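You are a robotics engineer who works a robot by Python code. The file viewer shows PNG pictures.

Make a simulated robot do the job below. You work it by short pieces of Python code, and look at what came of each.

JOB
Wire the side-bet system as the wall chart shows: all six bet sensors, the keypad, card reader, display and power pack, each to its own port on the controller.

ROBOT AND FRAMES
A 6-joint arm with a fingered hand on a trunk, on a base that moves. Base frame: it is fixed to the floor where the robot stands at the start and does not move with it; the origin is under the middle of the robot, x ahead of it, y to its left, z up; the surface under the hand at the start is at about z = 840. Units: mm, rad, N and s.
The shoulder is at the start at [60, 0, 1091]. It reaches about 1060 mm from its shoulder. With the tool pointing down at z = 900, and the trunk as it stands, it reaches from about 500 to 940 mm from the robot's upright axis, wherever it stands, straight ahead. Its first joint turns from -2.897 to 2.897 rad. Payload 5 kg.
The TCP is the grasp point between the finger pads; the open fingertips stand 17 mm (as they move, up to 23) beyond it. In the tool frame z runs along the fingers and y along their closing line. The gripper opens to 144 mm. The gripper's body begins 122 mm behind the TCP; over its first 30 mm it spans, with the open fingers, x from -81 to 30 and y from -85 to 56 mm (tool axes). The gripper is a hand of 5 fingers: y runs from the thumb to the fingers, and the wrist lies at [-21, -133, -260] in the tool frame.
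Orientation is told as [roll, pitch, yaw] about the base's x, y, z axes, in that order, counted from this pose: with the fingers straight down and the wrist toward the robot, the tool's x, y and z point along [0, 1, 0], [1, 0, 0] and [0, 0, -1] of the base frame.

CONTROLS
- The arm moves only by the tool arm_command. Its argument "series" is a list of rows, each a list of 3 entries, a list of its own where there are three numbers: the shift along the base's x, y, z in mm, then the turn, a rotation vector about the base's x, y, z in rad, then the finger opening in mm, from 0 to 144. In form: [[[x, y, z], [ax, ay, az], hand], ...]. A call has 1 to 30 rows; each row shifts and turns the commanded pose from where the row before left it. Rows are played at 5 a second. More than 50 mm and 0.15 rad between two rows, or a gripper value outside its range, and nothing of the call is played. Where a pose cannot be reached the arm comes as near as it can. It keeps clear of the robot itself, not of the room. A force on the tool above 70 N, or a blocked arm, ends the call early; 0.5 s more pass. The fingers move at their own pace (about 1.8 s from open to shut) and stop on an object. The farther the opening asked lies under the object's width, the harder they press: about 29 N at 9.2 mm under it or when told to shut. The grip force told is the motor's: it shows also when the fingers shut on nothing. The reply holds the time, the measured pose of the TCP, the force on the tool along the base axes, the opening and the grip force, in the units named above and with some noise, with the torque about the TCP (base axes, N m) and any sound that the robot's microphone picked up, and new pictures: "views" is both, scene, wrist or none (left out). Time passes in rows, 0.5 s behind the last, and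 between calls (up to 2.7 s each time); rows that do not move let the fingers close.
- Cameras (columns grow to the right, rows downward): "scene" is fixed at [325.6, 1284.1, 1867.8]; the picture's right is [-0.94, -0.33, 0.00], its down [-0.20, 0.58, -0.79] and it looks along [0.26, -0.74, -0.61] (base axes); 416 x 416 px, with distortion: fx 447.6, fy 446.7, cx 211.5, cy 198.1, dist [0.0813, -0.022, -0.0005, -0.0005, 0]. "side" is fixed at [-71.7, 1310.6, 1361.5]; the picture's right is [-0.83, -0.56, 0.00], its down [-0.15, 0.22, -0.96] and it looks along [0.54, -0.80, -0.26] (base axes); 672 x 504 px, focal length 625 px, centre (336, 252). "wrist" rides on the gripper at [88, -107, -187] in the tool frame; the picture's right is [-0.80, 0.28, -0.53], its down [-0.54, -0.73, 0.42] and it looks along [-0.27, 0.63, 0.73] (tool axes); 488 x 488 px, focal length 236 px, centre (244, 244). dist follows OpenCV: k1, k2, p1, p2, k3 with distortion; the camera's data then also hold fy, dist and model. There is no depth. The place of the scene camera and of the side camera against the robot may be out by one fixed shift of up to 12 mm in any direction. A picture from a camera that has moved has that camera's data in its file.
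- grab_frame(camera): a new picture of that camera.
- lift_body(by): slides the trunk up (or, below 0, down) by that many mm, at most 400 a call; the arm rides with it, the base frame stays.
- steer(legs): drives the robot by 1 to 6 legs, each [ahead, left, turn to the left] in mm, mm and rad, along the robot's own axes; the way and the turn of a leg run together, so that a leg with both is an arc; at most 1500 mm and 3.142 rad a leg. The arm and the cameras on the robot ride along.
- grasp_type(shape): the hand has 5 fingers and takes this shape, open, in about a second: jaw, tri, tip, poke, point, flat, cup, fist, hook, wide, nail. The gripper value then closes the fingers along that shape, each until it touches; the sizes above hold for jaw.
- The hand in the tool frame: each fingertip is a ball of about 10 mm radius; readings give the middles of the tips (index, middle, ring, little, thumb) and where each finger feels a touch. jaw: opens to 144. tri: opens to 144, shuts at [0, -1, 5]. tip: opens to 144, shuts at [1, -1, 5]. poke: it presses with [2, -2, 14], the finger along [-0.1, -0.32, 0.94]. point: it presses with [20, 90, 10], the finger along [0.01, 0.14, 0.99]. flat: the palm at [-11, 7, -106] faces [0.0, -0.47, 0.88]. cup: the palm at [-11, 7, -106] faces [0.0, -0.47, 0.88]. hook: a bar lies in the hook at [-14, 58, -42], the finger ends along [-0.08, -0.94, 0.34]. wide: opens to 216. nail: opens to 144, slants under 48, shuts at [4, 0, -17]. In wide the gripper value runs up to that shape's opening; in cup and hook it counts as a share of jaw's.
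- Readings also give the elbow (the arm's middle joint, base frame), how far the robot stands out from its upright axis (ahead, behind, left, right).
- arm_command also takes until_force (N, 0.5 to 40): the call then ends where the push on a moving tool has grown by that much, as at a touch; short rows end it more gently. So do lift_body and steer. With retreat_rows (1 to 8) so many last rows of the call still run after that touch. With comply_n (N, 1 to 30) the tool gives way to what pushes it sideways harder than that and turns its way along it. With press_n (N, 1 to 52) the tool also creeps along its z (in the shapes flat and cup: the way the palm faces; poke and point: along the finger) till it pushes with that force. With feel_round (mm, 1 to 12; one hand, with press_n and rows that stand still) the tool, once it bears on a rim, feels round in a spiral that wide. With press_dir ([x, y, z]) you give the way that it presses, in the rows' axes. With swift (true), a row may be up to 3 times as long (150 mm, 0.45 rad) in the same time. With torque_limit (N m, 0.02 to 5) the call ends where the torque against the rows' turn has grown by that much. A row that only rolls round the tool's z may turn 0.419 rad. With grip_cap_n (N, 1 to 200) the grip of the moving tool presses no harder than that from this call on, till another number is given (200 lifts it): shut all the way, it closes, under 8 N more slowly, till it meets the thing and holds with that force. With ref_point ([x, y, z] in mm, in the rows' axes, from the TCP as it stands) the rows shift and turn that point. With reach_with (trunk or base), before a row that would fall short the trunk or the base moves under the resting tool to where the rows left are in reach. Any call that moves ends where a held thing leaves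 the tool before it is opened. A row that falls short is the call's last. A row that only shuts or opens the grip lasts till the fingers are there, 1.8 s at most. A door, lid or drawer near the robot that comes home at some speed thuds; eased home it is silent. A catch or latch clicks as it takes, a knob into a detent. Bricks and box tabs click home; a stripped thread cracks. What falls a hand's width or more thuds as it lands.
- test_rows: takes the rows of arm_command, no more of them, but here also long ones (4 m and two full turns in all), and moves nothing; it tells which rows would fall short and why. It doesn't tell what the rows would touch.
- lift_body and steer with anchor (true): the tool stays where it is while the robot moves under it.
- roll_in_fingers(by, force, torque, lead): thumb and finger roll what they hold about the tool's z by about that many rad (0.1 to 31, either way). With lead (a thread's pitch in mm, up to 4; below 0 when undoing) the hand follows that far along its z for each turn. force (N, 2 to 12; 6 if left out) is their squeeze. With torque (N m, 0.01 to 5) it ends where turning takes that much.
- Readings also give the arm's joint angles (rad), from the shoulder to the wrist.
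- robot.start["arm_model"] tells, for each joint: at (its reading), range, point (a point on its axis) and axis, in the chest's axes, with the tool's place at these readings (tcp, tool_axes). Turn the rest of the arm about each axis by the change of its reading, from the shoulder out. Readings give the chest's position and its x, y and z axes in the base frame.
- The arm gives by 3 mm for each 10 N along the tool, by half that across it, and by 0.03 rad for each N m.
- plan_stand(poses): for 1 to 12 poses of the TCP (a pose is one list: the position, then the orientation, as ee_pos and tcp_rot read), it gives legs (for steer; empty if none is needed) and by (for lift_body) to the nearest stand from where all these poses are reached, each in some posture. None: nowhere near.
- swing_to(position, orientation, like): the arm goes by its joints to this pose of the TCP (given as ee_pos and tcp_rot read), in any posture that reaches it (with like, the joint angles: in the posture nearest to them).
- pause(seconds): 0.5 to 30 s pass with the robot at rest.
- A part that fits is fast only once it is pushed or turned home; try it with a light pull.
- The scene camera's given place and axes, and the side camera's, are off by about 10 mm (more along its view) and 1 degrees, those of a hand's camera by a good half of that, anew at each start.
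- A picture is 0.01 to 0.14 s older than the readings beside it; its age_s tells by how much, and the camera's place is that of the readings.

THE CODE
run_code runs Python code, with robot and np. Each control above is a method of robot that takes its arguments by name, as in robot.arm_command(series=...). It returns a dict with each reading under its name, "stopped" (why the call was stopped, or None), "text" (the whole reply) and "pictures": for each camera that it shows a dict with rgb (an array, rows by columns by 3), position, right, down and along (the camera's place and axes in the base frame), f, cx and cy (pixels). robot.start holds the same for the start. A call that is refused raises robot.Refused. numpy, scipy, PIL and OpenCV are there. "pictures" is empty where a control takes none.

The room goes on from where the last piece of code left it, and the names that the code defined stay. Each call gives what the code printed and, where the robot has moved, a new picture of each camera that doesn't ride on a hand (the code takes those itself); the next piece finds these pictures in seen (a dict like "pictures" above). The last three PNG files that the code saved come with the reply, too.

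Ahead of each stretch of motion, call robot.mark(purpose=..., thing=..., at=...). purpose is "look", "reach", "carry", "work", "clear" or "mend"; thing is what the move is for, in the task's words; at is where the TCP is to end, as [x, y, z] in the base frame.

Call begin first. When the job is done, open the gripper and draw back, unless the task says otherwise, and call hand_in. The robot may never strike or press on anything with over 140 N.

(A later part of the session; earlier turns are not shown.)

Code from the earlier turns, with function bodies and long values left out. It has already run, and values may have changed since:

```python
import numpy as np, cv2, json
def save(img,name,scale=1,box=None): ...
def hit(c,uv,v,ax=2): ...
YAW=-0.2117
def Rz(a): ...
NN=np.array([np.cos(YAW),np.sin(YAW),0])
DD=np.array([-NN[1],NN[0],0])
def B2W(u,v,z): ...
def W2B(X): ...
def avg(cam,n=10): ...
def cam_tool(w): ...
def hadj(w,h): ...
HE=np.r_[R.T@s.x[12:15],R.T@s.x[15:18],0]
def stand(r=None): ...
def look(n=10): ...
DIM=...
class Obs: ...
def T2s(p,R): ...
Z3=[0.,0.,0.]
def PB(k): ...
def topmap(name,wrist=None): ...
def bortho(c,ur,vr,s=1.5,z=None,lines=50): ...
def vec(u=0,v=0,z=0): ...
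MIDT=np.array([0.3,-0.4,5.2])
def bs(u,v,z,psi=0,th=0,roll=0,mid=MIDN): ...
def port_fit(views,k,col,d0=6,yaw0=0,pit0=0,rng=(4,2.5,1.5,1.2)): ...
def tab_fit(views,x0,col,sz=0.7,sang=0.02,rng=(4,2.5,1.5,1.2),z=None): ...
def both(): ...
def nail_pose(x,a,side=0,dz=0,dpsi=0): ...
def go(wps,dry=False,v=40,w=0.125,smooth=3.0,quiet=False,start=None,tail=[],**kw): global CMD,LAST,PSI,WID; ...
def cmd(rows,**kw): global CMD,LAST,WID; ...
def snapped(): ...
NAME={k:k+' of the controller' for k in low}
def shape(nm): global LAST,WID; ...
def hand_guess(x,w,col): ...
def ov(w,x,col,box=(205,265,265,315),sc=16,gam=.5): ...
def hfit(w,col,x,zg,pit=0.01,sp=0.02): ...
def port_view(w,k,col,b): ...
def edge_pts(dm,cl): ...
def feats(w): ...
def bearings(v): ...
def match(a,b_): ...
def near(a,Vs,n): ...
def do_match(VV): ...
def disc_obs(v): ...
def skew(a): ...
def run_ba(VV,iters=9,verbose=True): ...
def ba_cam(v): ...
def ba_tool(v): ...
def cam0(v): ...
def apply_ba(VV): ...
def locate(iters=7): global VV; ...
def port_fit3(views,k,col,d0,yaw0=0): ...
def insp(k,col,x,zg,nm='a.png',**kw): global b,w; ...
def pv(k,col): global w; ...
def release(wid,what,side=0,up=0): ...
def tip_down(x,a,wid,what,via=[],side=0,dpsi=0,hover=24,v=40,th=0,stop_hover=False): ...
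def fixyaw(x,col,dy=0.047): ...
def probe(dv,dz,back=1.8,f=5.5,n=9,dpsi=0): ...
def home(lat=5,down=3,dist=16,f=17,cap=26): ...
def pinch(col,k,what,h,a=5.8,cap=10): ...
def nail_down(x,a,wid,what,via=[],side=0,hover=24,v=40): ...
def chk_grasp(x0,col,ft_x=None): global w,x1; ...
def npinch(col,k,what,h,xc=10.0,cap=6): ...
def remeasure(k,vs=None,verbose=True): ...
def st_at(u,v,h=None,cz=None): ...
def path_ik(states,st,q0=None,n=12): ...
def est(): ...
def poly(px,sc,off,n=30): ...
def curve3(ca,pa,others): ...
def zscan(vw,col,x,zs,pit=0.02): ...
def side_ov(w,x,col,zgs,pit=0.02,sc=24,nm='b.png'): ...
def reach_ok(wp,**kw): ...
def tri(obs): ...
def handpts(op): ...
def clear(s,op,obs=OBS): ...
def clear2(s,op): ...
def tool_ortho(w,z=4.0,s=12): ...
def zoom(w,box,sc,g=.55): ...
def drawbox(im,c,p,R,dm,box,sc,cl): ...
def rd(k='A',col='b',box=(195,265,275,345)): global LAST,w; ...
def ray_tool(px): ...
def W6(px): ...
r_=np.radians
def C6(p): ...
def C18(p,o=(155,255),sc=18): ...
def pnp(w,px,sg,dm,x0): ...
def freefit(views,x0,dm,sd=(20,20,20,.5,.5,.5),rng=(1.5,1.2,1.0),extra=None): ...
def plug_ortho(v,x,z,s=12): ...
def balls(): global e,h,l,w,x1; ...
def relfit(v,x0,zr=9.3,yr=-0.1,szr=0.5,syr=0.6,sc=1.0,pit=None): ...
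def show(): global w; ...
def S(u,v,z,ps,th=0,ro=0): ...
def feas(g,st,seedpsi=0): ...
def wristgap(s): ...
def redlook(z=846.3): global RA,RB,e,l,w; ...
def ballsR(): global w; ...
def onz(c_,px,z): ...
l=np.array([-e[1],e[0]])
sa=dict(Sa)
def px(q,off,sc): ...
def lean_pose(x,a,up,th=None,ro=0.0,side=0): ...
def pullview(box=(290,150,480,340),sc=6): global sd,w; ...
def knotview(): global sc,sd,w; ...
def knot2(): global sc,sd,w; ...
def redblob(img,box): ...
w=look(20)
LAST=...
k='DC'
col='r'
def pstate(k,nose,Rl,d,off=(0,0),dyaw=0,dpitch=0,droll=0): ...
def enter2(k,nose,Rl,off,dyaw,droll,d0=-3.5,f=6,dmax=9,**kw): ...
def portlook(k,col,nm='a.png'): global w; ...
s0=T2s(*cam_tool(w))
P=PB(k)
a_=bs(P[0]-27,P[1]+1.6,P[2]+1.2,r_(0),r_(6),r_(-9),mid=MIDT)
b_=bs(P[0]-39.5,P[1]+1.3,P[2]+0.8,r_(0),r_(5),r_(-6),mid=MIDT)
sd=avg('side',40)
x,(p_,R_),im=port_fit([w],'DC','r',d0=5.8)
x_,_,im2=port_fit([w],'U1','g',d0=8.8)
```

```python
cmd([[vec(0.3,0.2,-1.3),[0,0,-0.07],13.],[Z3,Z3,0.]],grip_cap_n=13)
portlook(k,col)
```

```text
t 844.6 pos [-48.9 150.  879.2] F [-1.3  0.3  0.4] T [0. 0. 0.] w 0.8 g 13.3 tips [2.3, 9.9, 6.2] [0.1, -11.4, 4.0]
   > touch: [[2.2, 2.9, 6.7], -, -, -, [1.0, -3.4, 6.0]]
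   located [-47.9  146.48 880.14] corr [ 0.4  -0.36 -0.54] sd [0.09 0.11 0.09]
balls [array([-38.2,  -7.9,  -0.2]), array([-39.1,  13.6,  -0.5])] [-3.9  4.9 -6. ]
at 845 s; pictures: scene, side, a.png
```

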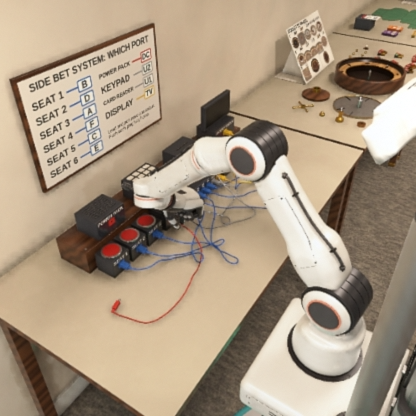

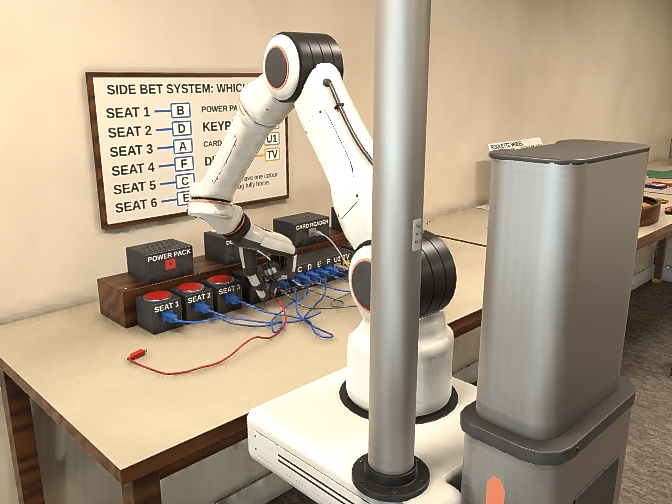

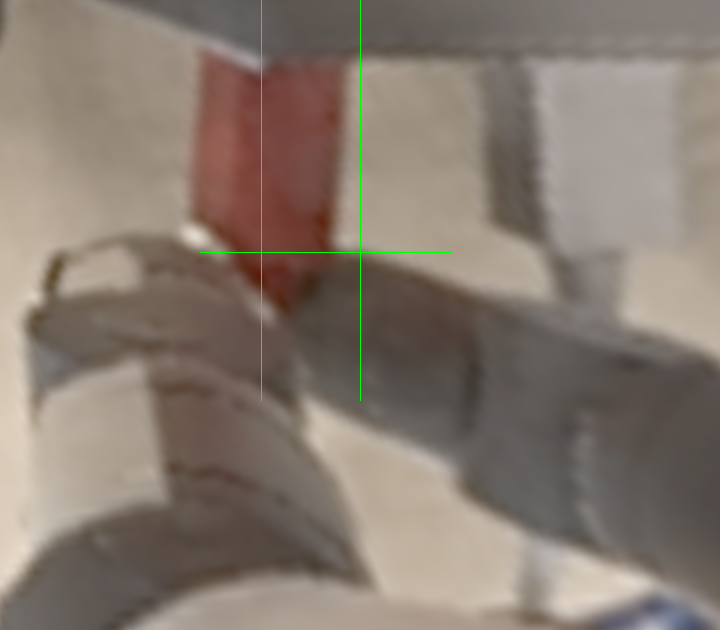

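```python
robot.mark(purpose='work',thing='push the red plug home in port DC',at=[float(q) for q in B2W(-43,144.5,881)])
cmd([[vec(0.8,-0.8,0.7),Z3,0.],[vec(1.2,-0.5,0.5),Z3,0.]]+[[vec(1.4,0.08,0),Z3,0.]]*11,until_force=21,grip_cap_n=17)
print(snapped(),Rz(YAW).T@np.array(LAST['wrist_force']))
portlook(k,col); x,(p_,R_),im=port_fit([w],'DC','r',d0=6.8); save(im,'b.png')
```

```text
t 847.7 pos [-45.1 146.2 881.3] F [-7.9 -1.2  2.2] T [ 0.    0.04 -0.1 ] w 0.3 g 16.6 tips [3.3, 9.3, 5.7] [-1.2, -10.5, 3.7]
   > touch: [[3.9, 3.8, 5.9], -, -, -, [-0.1, -1.9, 6.5]]
   > heard: snap
   > stopped in row 13: the force on the tool changed by as much as was asked; the commanded pose now lies on the row's line, as far along as the tool got
True [-7.93 -1.19  2.2 ]
   located [-43.55 144.78 880.52] corr [ 0.53  0.72 -0.33] sd [0.09 0.11 0.09]
balls [array([-33. ,  -9. ,   0.6]), array([-36. ,  11.2,   0.2])] [-4.6  4.3 -5.7]
DC gap 1.5 off [0.09 0.  ] ypr [-2.2  0.  -1. ] sd [10.    0.69  0.57] [3.1 4.3 2. ] c 0.04 28
at 848 s; pictures: scene, side, a.png, b.png
```

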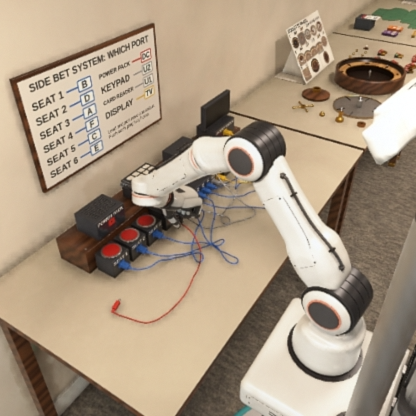

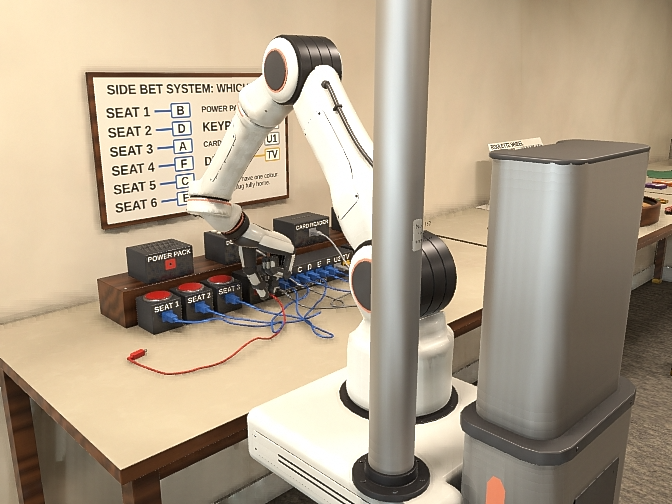

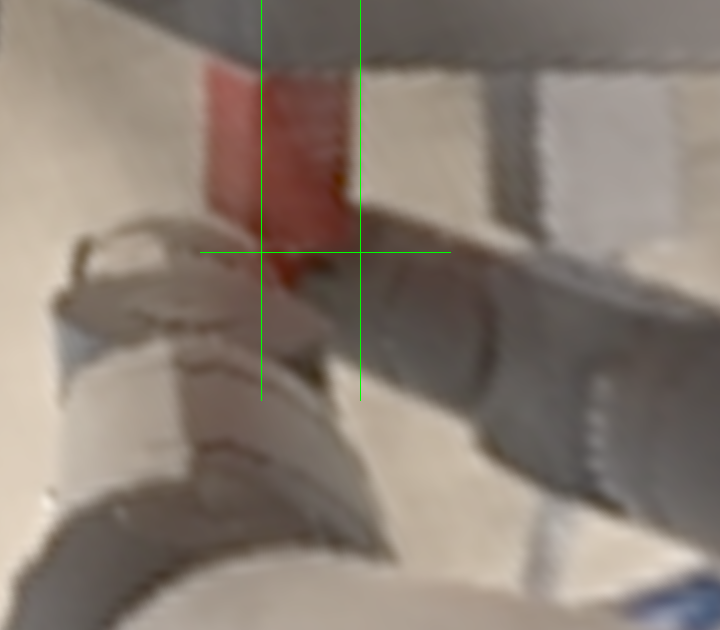

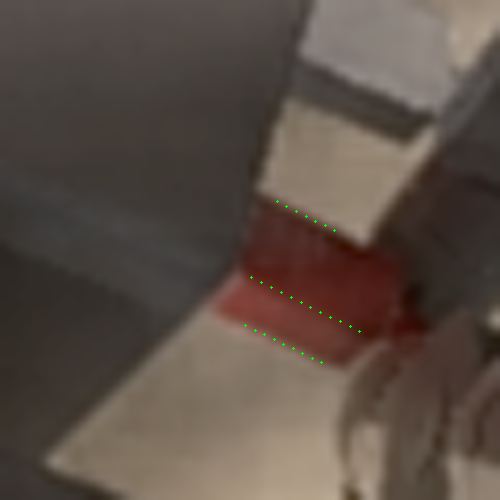

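```python
release(11,'red plug in the DC port')
s_0=both(); 
go([(s_0[0]-4,s_0[1]+0.5,s_0[2]+8,s_0[3],s_0[4],s_0[5],12,6),(s_0[0]-14,s_0[1]+5,s_0[2]+36,s_0[3],0.04,-0.05,16,15)],smooth=1.3)
portlook(k,col); x,(p_,R_),im=port_fit([w],'DC','r',d0=7.1); save(im,'a.png')
sd=avg('side',40); save(zoom(sd,(115,335,185,385),16,.8),'b.png'); c,s_=topmap(''); save(bortho(c,(-300,100),(100,650),s=2),'c.png')
```

```text
t 848.9 pos [-43.2 147.5 881.1] F [ 0.  -0.1 -0.1] T [0.02 0.   0.  ] w 12.7 g 0.1 tips [0.8, 16.5, 5.5] [-0.4, -17.3, 4.5]
rows 5 ikerr 0.0 margins [2.74 1.49 0.81 1.59 1.66 1.11] min|j6| 1.14 maxstep 0.08 end [ 0.12  0.5   0.    1.74 -1.18  1.2   1.71]
t 850.5 pos [-57.3 151.1 915.4] F [ 0.7 -0.4  0.8] T [ 0.02  0.02 -0.01] w 15.3 g 0.1 tips [1.2, 17.1, 6.3] [0.0, -18.4, 4.0]
   err [ 0.18 -1.29 -0.81] [ 0.3 -0.4 -0. ]
   located [-56.83 149.59 916.42] corr [-0.14 -0.15 -0.14] sd [0.09 0.11 0.12]
balls [array([-49. , -11.6,  35.6]), array([-47.9,  24. ,  36. ])] [-3.9  1.9 -2.9]
DC gap 0.99 off [0.18 0.11] ypr [-2.4  0.3  0.5] sd [0.41 0.48 0.58] [2.2 3.7 1.9] c 0.12 58
at 851 s; pictures: scene, side, a.png, b.png, c.png
```

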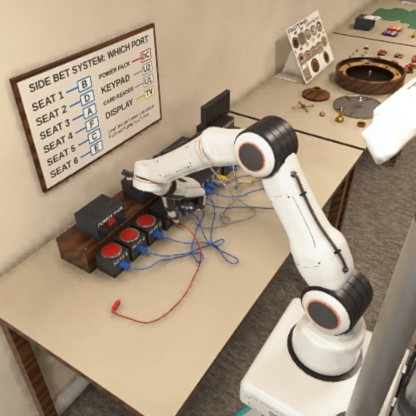

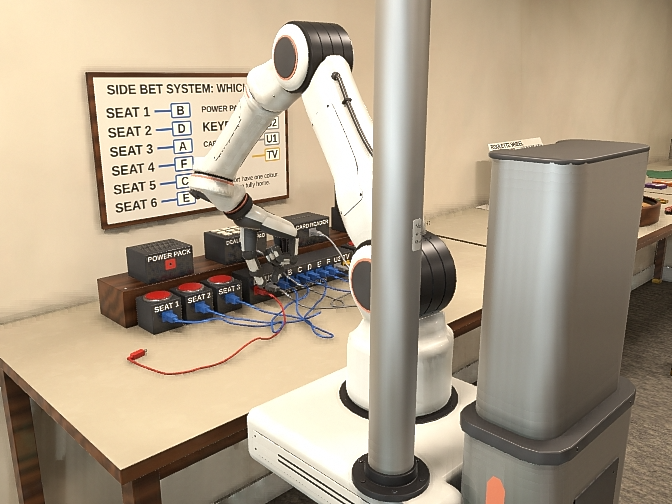

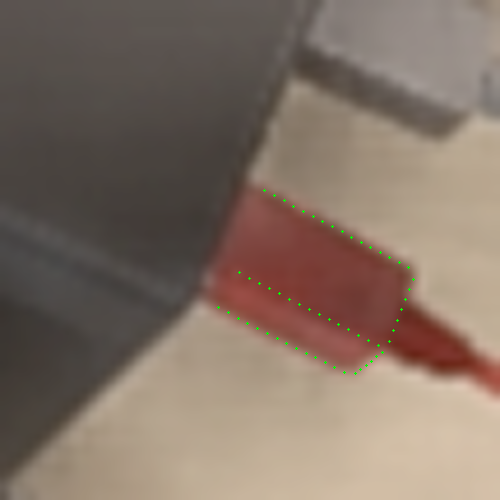

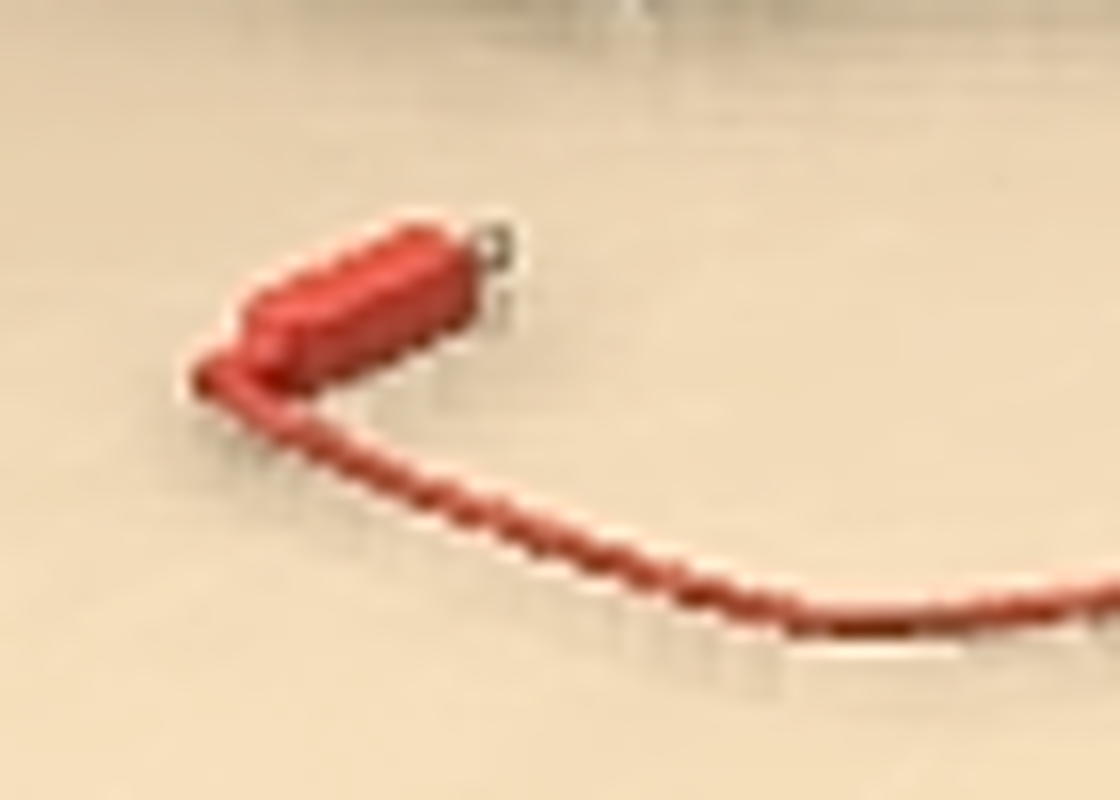

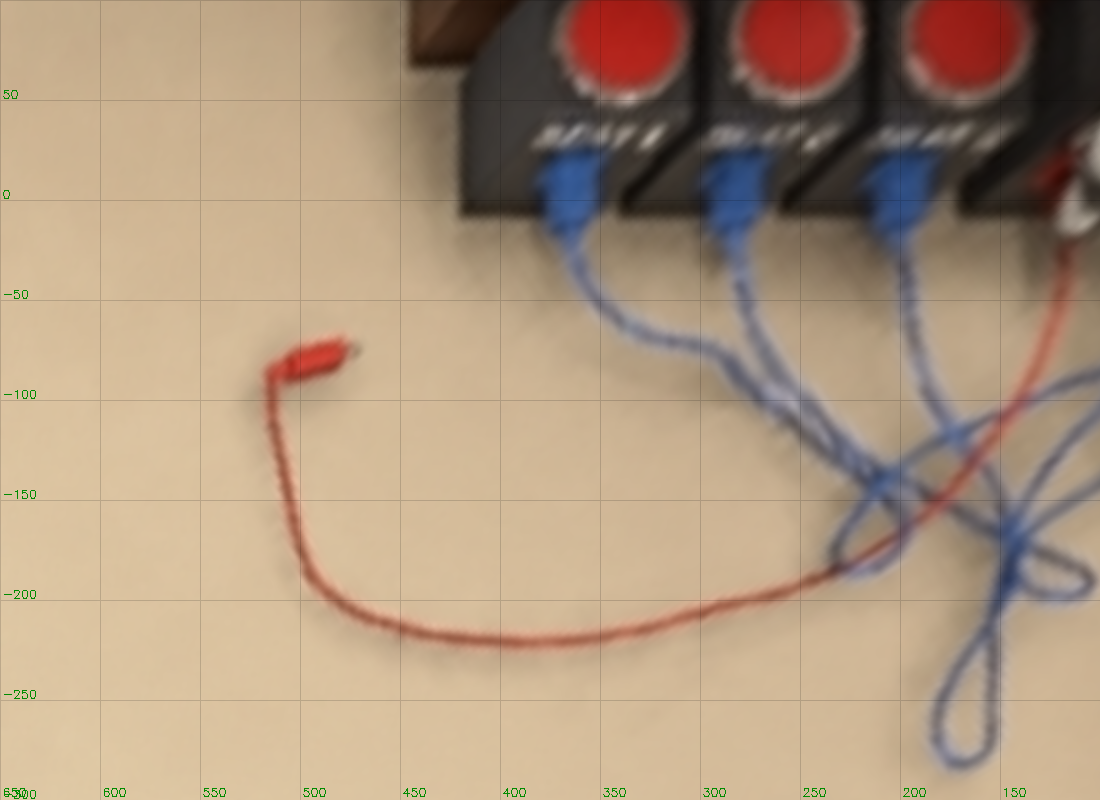

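```python
sa['rgb']=sd['rgb']
pn=W2B(hit(sa,px((500,243),(115,335),16),846.1)); pr=W2B(hit(sa,px((205,378),(115,335),16),846.1)); print(pn,pr,np.linalg.norm(pn-pr))
e=(pn-pr)[:2]; e/=np.linalg.norm(e); RB=np.r_[pn[:2]-21*e,846.3,np.arctan2(e[1],e[0]),0,0]; print(RB[:2],np.degrees(RB[3]))
t=nail_pose(RB,6.5); t[5]=r_(-3); hv=t.copy(); hv[2]=895
wp=[(-100,230,950,r_(-18),0.02,-0.04,22,30),(-100,430,935,r_(-58),0,-0.04,26,35),(*hv,26,20)]
Q,mar,m6,em=path_ik([est()]+[p[:6] for p in wp]+[t],stand()); print(Q,mar,m6,em)
if em<1 and mar.min()>0.05 and reach_ok(wp,smooth=2.5):
    robot.mark(purpose='reach',thing='free plug of the red lead',at=[float(q) for q in B2W(*t[:3])])
    go(wp,smooth=2.5)
    shape('nail'); CMD=None
    w=look(20); locate(); RB,im=tab_fit([w],RB[[0,1,3]],'r',sz=0.3,z=846.3); save(im,'a.png'); save(zoom(w,(0,0,488,488),2,.7),'b.png')
```

```text
[-74.06 471.41 846.1 ] [-84.58 515.19 846.1 ] 45.033280828812146
[-78.96 491.83] -76.48752369029357
[[ 0.12  0.5   0.    1.73 -1.18  1.2   1.71]
 [-0.02  0.43  0.    1.74 -1.13  1.53  1.77]
 [-0.25  0.75  0.    1.27 -0.99  2.23  2.06]
 [-0.28  0.97  0.    0.99 -0.88  2.4   2.27]
 [-0.28  1.05  0.    1.   -0.78  2.24  2.38]] [2.59 1.01 0.82 1.69 0.46 0.63] 1.2037189533547834 0.028442987005534024
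every row is in reach
rows 16 ikerr 0.0 margins [2.59 1.09 0.82 1.69 0.46 0.73] min|j6| 1.22 maxstep 0.13 end [-0.28  0.97  0.    0.99 -0.88  2.4   2.27]
t 854.1 pos [-82.8 505.8 894. ] F [-0.6  0.4 -0.1] T [-0.01 -0.02 -0.02] w 24.8 g 0.0 tips [1.2, 22.0, 5.5] [-0.1, -23.9, 4.0]
   err [-0.53  1.81 -0.19] [-0.2  0.2 -0.2]
t 855.0 pos [-82.6 505.8 894.2] F [-0.   0.1 -0.2] T [0.04 0.01 0.01] w 131.4 g 0.0 tips [0.0, 79.5, 3.5] [0.3, -80.8, 2.7]
   located [-82.37 503.31 895.29] corr [-0.42  0.49 -0.13] sd [0.82 0.84 0.76]
r table [-82.79 495.46 846.36] psi -75.9 p/r [0.  0.8] sd [0.22 0.19 0.3 ] c 0.17 101
at 856 s; pictures: scene, side, a.png, b.png
```

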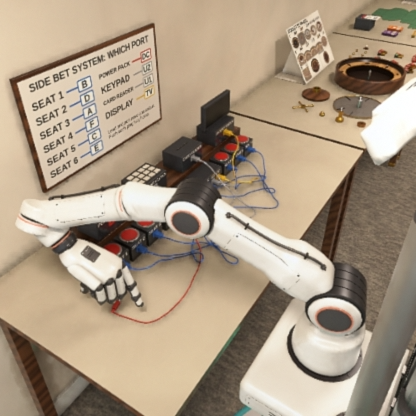

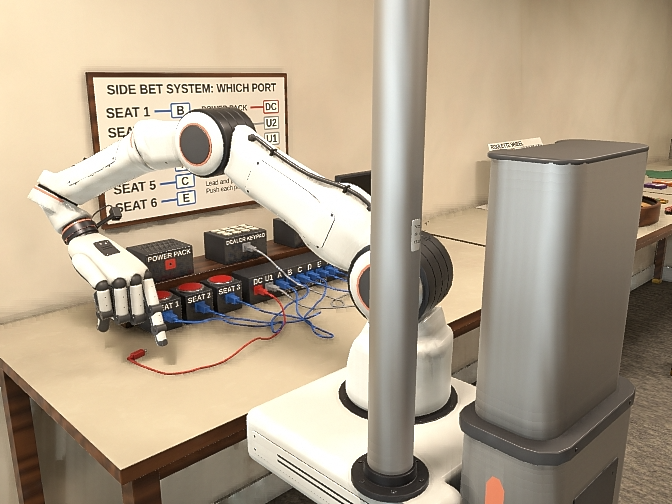

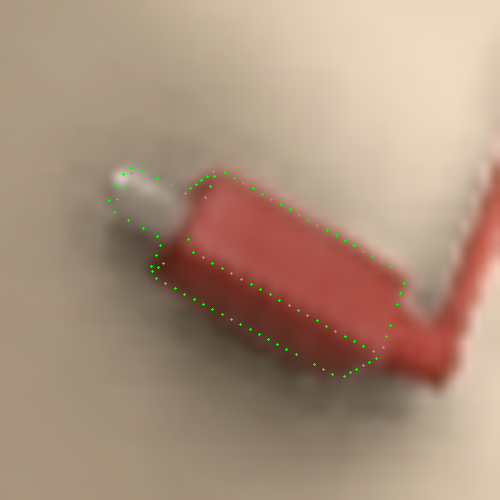

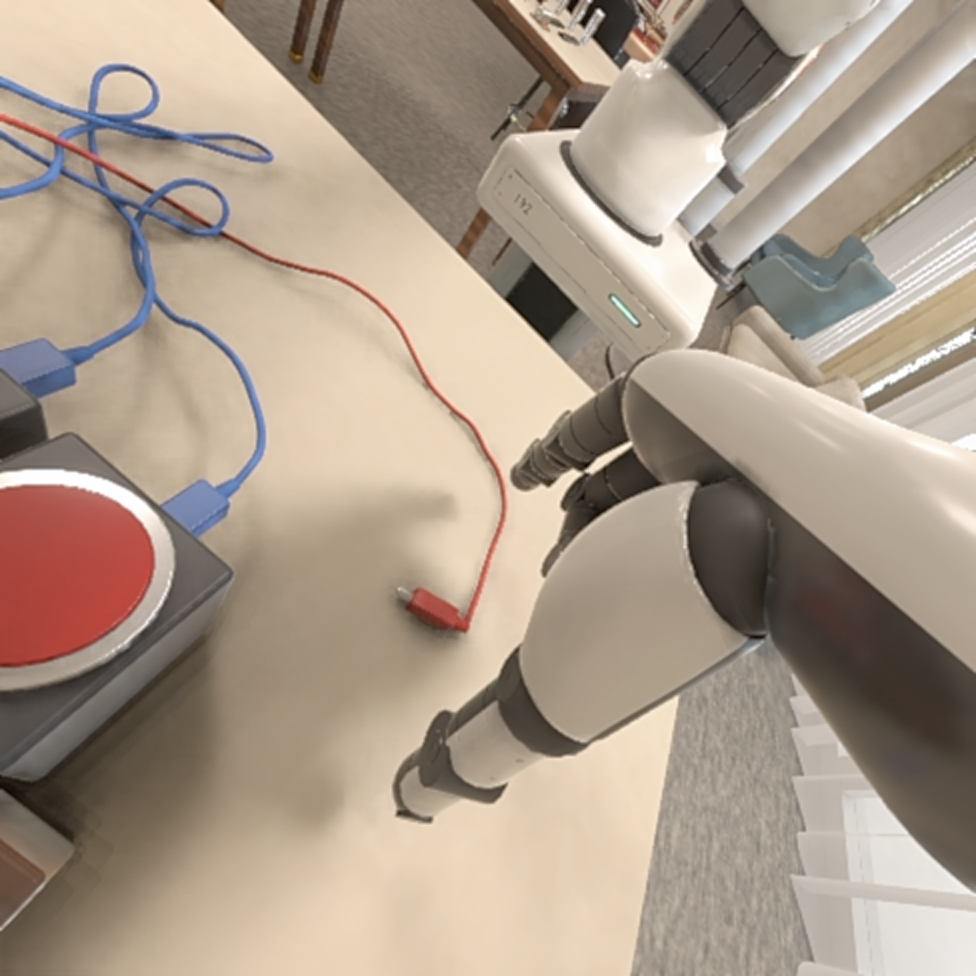

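```python
t=nail_pose(RB,7.0); t[5]=r_(-3); t=np.r_[bs(*(RB[:2]+np.array([np.cos(RB[3]),np.sin(RB[3])])*(7.0-13.4)),852.6,RB[3],0,r_(-3),mid=np.array([3.3,-0.3,-17.0]))]; print(t)
s0=T2s(*cam_tool(w)); up=t.copy(); up[2]=872
go([(*up,23,20),(*t,23,9)],start=s0,smooth=1.3)
RA=RB.copy(); redlook(); print(LAST['fingertips'])
```

```text
[-86.31 504.58 835.64  -1.32   0.    -0.05]
rows 14 ikerr 0.0 margins [2.58 1.03 0.96 1.98 0.46 0.62] min|j6| 2.22 maxstep 0.02 end [-0.28  1.03  0.    1.03 -0.77  2.22  2.38]
t 861.6 pos [-86.6 504.  835.7] F [-0.2 -0.1  0.5] T [-0.02 -0.05 -0.01] w 23.6 g 0.0 tips [4.3, 22.2, -15.4] [3.1, -23.0, -16.7]
   err [ 0.7  -1.29  0.06] [0.2 0.1 0.1]
   located [-85.42 503.44 835.44] corr [-0.26 -0.25  0.16] sd [0.56 0.56 0.77]
r table [-83.32 496.14 846.33] psi -74.9 p/r [1.9 0.3] sd [0.22 0.2  0.2 ] c 0.2 89
ball along,left,z -3.6 -21.6 851.9
ball along,left,z -4.2 23.6 851.0
[[4.3, 22.2, -15.4], [-12.7, -5.7, -67.6], [-34.7, -10.2, -78.1], [-50.3, -12.4, -88.1], [3.1, -23.0, -16.7]]
at 862 s; pictures: scene, side, a.png, b.png
```

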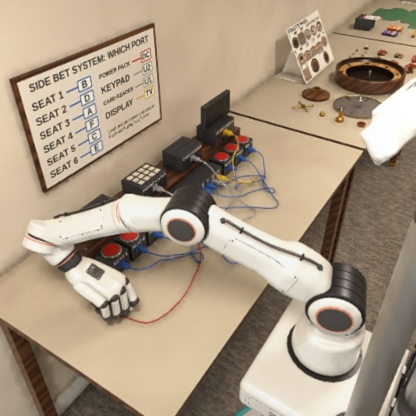

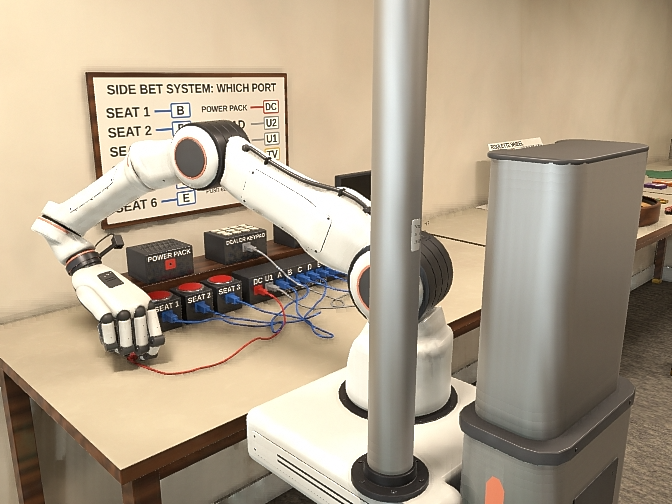

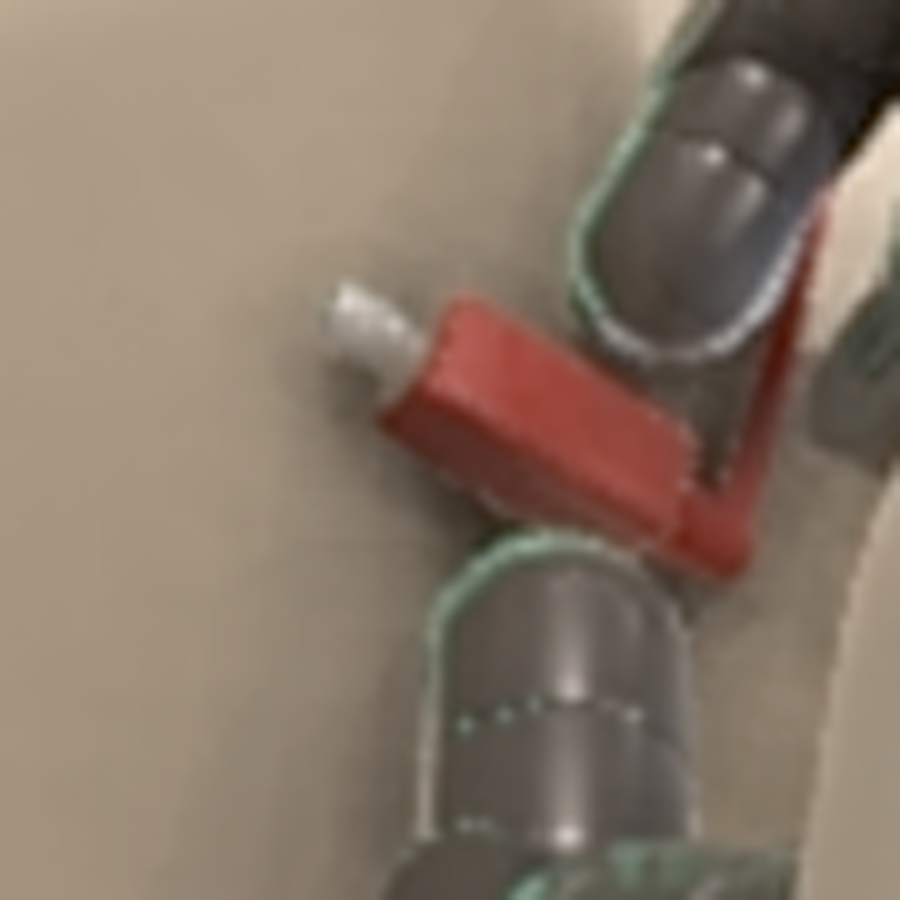

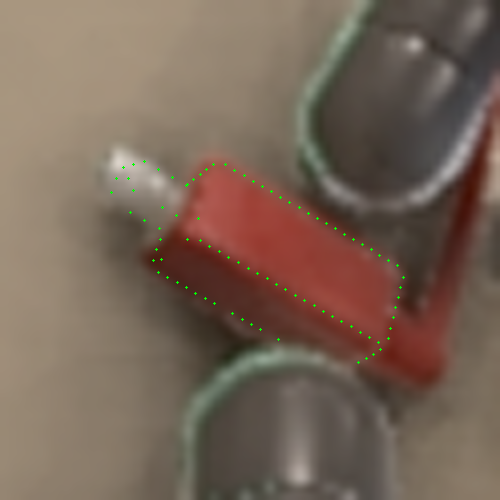

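```python
dB=-2.6*e-1.3*l
cmd([[vec(*dB),[float(q) for q in (r_(0.7)*(e[0]*NN+e[1]*DD))],23.],[Z3,Z3,23.],[Z3,Z3,23.],[Z3,Z3,0.]],press_n=4,grip_cap_n=9)
redlook(); s0=T2s(*cam_tool(w)); print(np.degrees(s0[3:])); h=hand_guess(RA,w,'r'); print(h[:3],np.degrees(h[3:]))
```

```text
t 863.1 pos [-87.5 507.2 834.1] F [-1.1  0.1  4.6] T [-0.05 -0.01 -0.03] w 9.8 g 3.7 tips [5.0, 14.0, -15.2] [2.8, -17.2, -18.0]
   > mean force: [-0.08, -0.07, 3.34]
   > touch: [[8.2, 6.6, -9.5], -, -, -, [3.8, -11.0, -13.1]]
   located [-87.54 505.36 834.89] corr [ 0.54 -0.23 -0.63] sd [0.5  0.55 0.56]
r table [-83.64 494.55 846.31] psi -72.0 p/r [0.1 2. ] sd [0.33 0.2  0.2 ] c 0.13 61
ball along,left,z -7.3 -14.0 850.6
ball along,left,z -7.5 17.3 852.2
[-75.63  -0.09  -2.33]
[ 11.41  -0.63 -11.47] [ 3.6  -0.12  4.34]
at 863 s; pictures: scene, side, a.png, b.png
```

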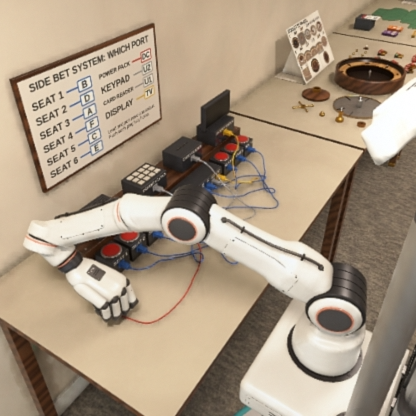

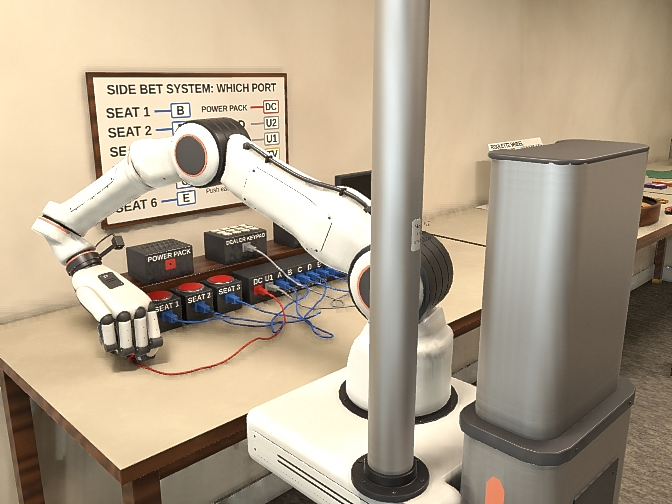

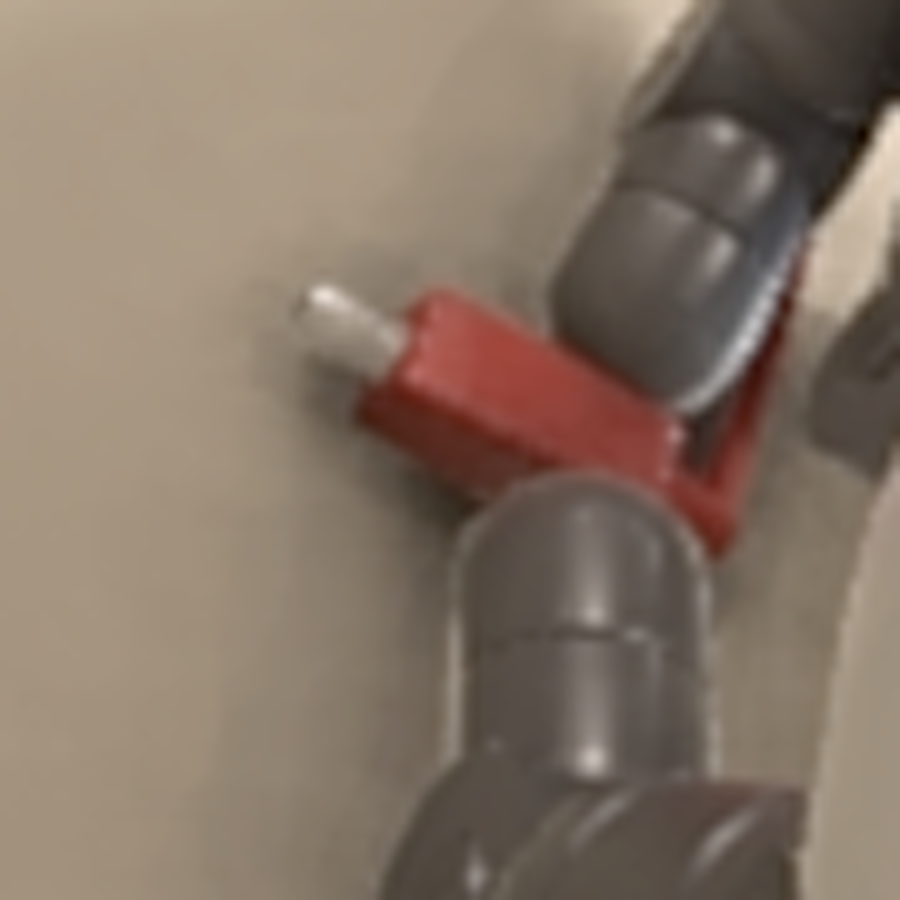

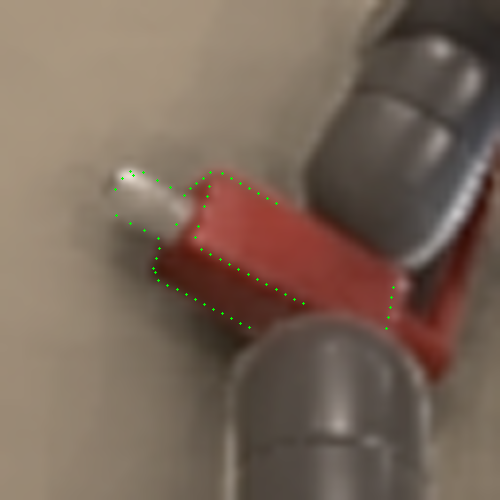

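```python
k='PP'
robot.mark(purpose='carry',thing='red plug to the power pack',at=[float(q) for q in B2W(*(PB(k)+[-45,0,-10]))])
cmd([[Z3,Z3,0.],[vec(0,0,3),Z3,0.],[vec(0,0,6),Z3,0.],[vec(0,0,8),Z3,0.]],grip_cap_n=10)
w=look(20); xr,nose,Rl,im=hfit(w,'r',h,-11.6,pit=0.0,sp=0.04); save(np.hstack([ov(w,xr,'r',(212,262,272,322),10),zoom(w,(212,262,272,322),10,.65)]),'a.png')
```

```text
t 864.4 pos [-88.1 506.2 848.1] F [0.3 0.1 0.2] T [-0.01  0.03 -0.03] w 8.4 g 9.5 tips [4.3, 13.4, -16.0] [2.9, -14.8, -18.0]
   > touch: [[5.1, 6.0, -17.1], -, -, -, [3.5, -6.0, -17.5]]
inhand [ 11.34  -0.45 -11.6 ] ypr [3.2 0.7 4.4] sd [1.4 2.  1.5] nose [ 33.01  -1.68 -11.32] c 0.19 68
at 864 s; pictures: scene, side, a.png
```

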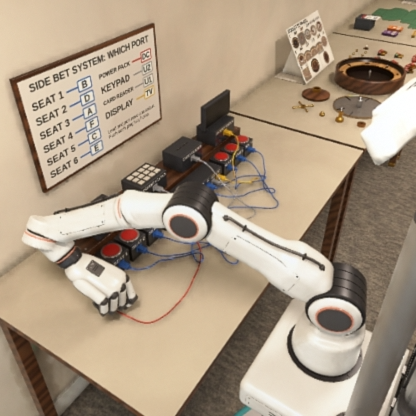

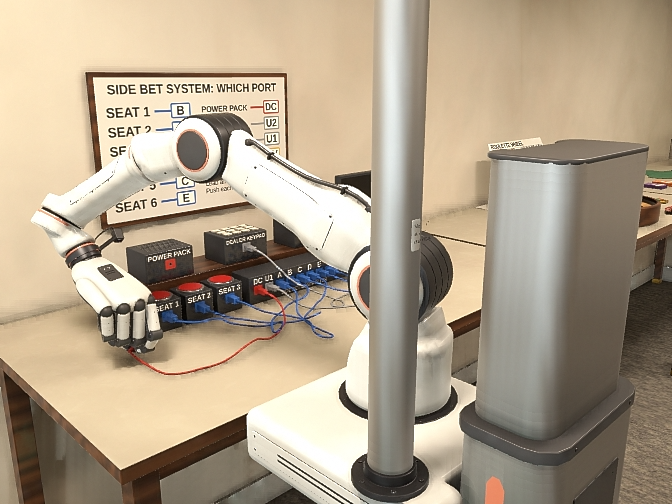

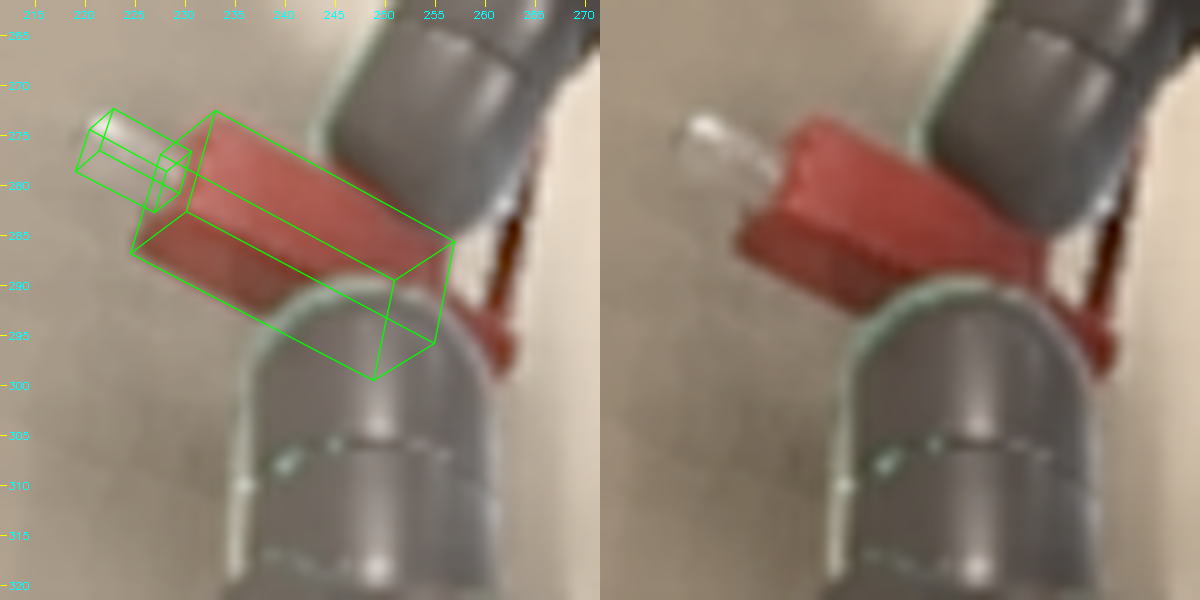

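```python
s_=est(); p1=pstate(k,nose,Rl,-28,(0.7,0.6)); p2=pstate(k,nose,Rl,-10,(0.7,0.6)); print(p2[:3],np.degrees(p2[3:]))
wp=[(-98,492,890,r_(-62),0,-0.045,0,22),(-85,405,948,r_(-26),0.01,-0.06,0,35),(-25,335,953,r_(-5),0.01,-0.07,0,30),(*p1,0,22),(*p2,0,8)]
if reach_ok(wp,smooth=2,w=0.11):
    go(wp,smooth=2,w=0.11,grip_cap_n=10)
    if not LAST['stopped']:
        xr,nose,Rl=insp(k,col,xr,-11.6,pit=0.01,sp=0.02)
    save(zoom(w,(150,200,330,380),5,.65),'b.png'); sd=avg('side',20); save(zoom(sd,(140,215,230,295),11,.8),'c.png')
```

```text
[ 28.98 324.52 949.18] [-3.25  0.99 -4.34]
every row is in reach
rows 18 ikerr 0.0 margins [2.54 1.08 1.03 1.65 0.63 0.64] min|j6| 1.61 maxstep 0.09 end [-0.18  0.71  0.    1.31 -1.21  1.64  1.56]
t 868.3 pos [ 27.4 325.3 950.5] F [0.4 0.3 0. ] T [-0.02 -0.06 -0.02] w 8.4 g 9.4 tips [4.3, 13.4, -16.0] [2.9, -14.8, -18.0]
   > touch: [[4.8, 6.3, -17.8], -, -, -, [3.0, -6.2, -18.0]]
   err [-0.55 -0.73  0.95] [-0.2 -0.1  0. ]
   located [ 28.88 324.38 949.82] corr [-0.08  1.05  0.45] sd [0.32 0.22 0.52]
inhand [ 11.38  -0.57 -11.56] ypr [3.5 0.5 3.5] sd [1.  1.1 1.5] nose [ 33.04  -1.89 -11.36] c 0.12 60
   nose [-10.03   0.62   1.18] plug ypr [ 0.  -0.  -0.8] hand [-3.5  0.8 -4.2]
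at 868 s; pictures: scene, side, a.png, b.png, c.png
```

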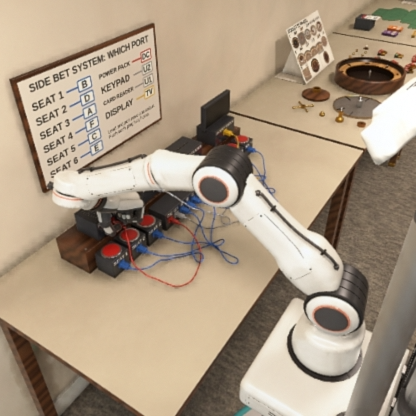

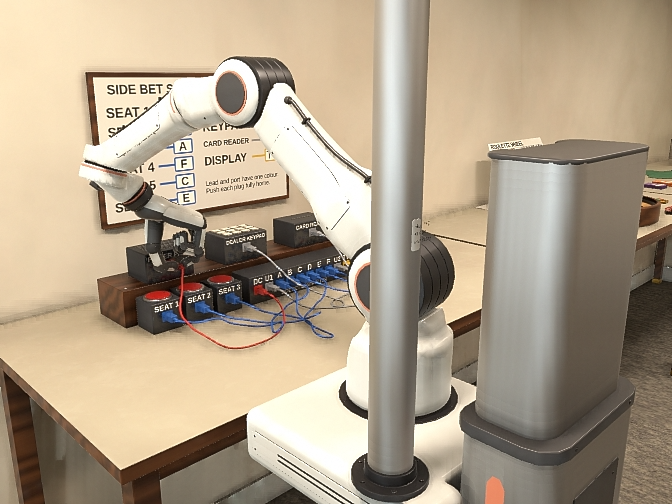

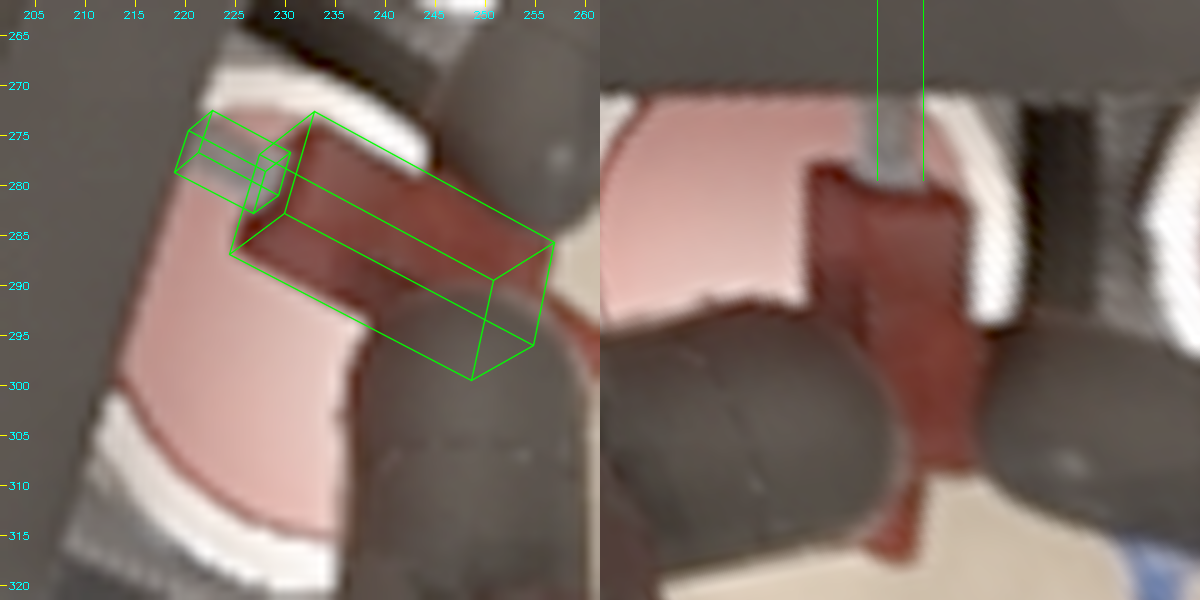

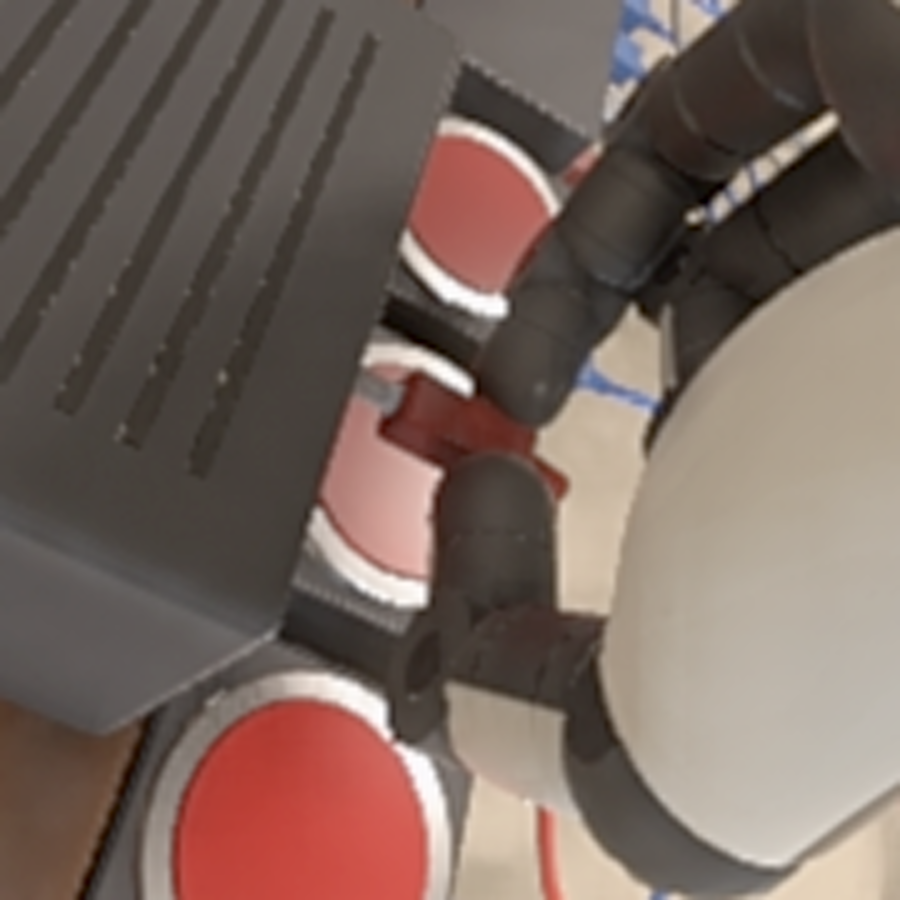

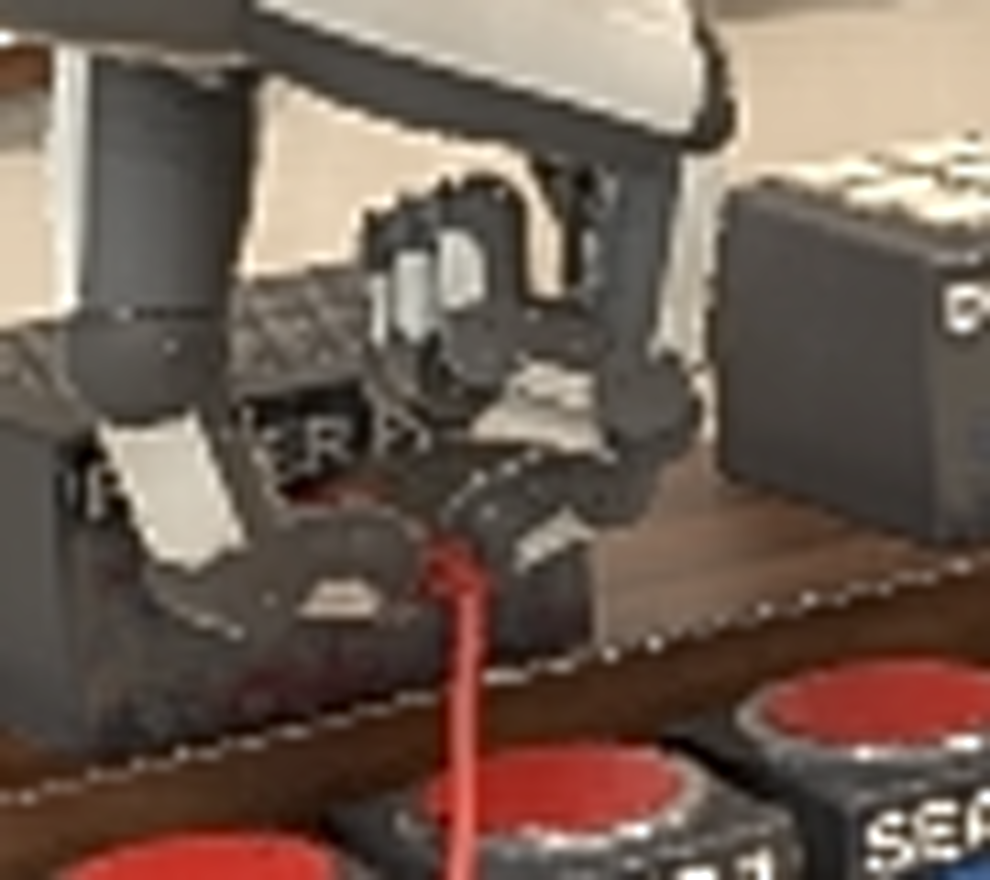

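```python
for kk in('PP','DC','KP','S2'): remeasure(kk)
print(NAME.get('PP'))
```

```text
PP 11 delta [-0.11  0.67  0.08] sd [0.15 0.31 0.24]
DC 9 delta [0.11 0.26 0.45] sd [0.38 0.23 0.41]
KP 4 delta [-0.07  0.61  0.28] sd [0.31 0.35 0.38]
S2 16 delta [-0.34 -0.03  0.54] sd [1.06 0.52 0.56]
of the power pack
at 868 s; pictures: none, as the robot has not moved
```

```python
enter2(k,nose,Rl,(0.65,0.15),0,0,grip_cap_n=12)
xr,nose,Rl=insp(k,col,xr,-11.6,pit=0.01,sp=0.02); print(Rz(YAW).T@np.array(LAST['wrist_force']))
```

```text
t 870.6 pos [ 40.7 325.9 948.1] F [-1.9 -0.3 -0.9] T [-0.01 -0.01  0.03] w 6.6 g 12.6 tips [4.3, 13.4, -16.0] [3.5, -14.9, -17.1]
   > touch: [[3.6, 5.8, -16.1], -, -, -, [4.1, -5.9, -15.7]]
   > stopped in row 9: the force on the tool changed by as much as was asked; the commanded pose now lies on the row's line, as far along as the tool got
   located [ 41.36 324.47 948.71] corr [0.82 0.04 0.29] sd [0.38 0.52 0.62]
inhand [ 11.13  -1.05 -11.49] ypr [2.9 0.5 3.4] sd [2.2 1.1 1.6] nose [ 32.8   -2.15 -11.28] c 0.14 23
   nose [2.18 0.89 0.15] plug ypr [-0.5 -0.4 -0.2] hand [-3.4  1.1 -3.6]
[-1.88 -0.3  -0.9 ]
at 871 s; pictures: scene, side, a.png
```

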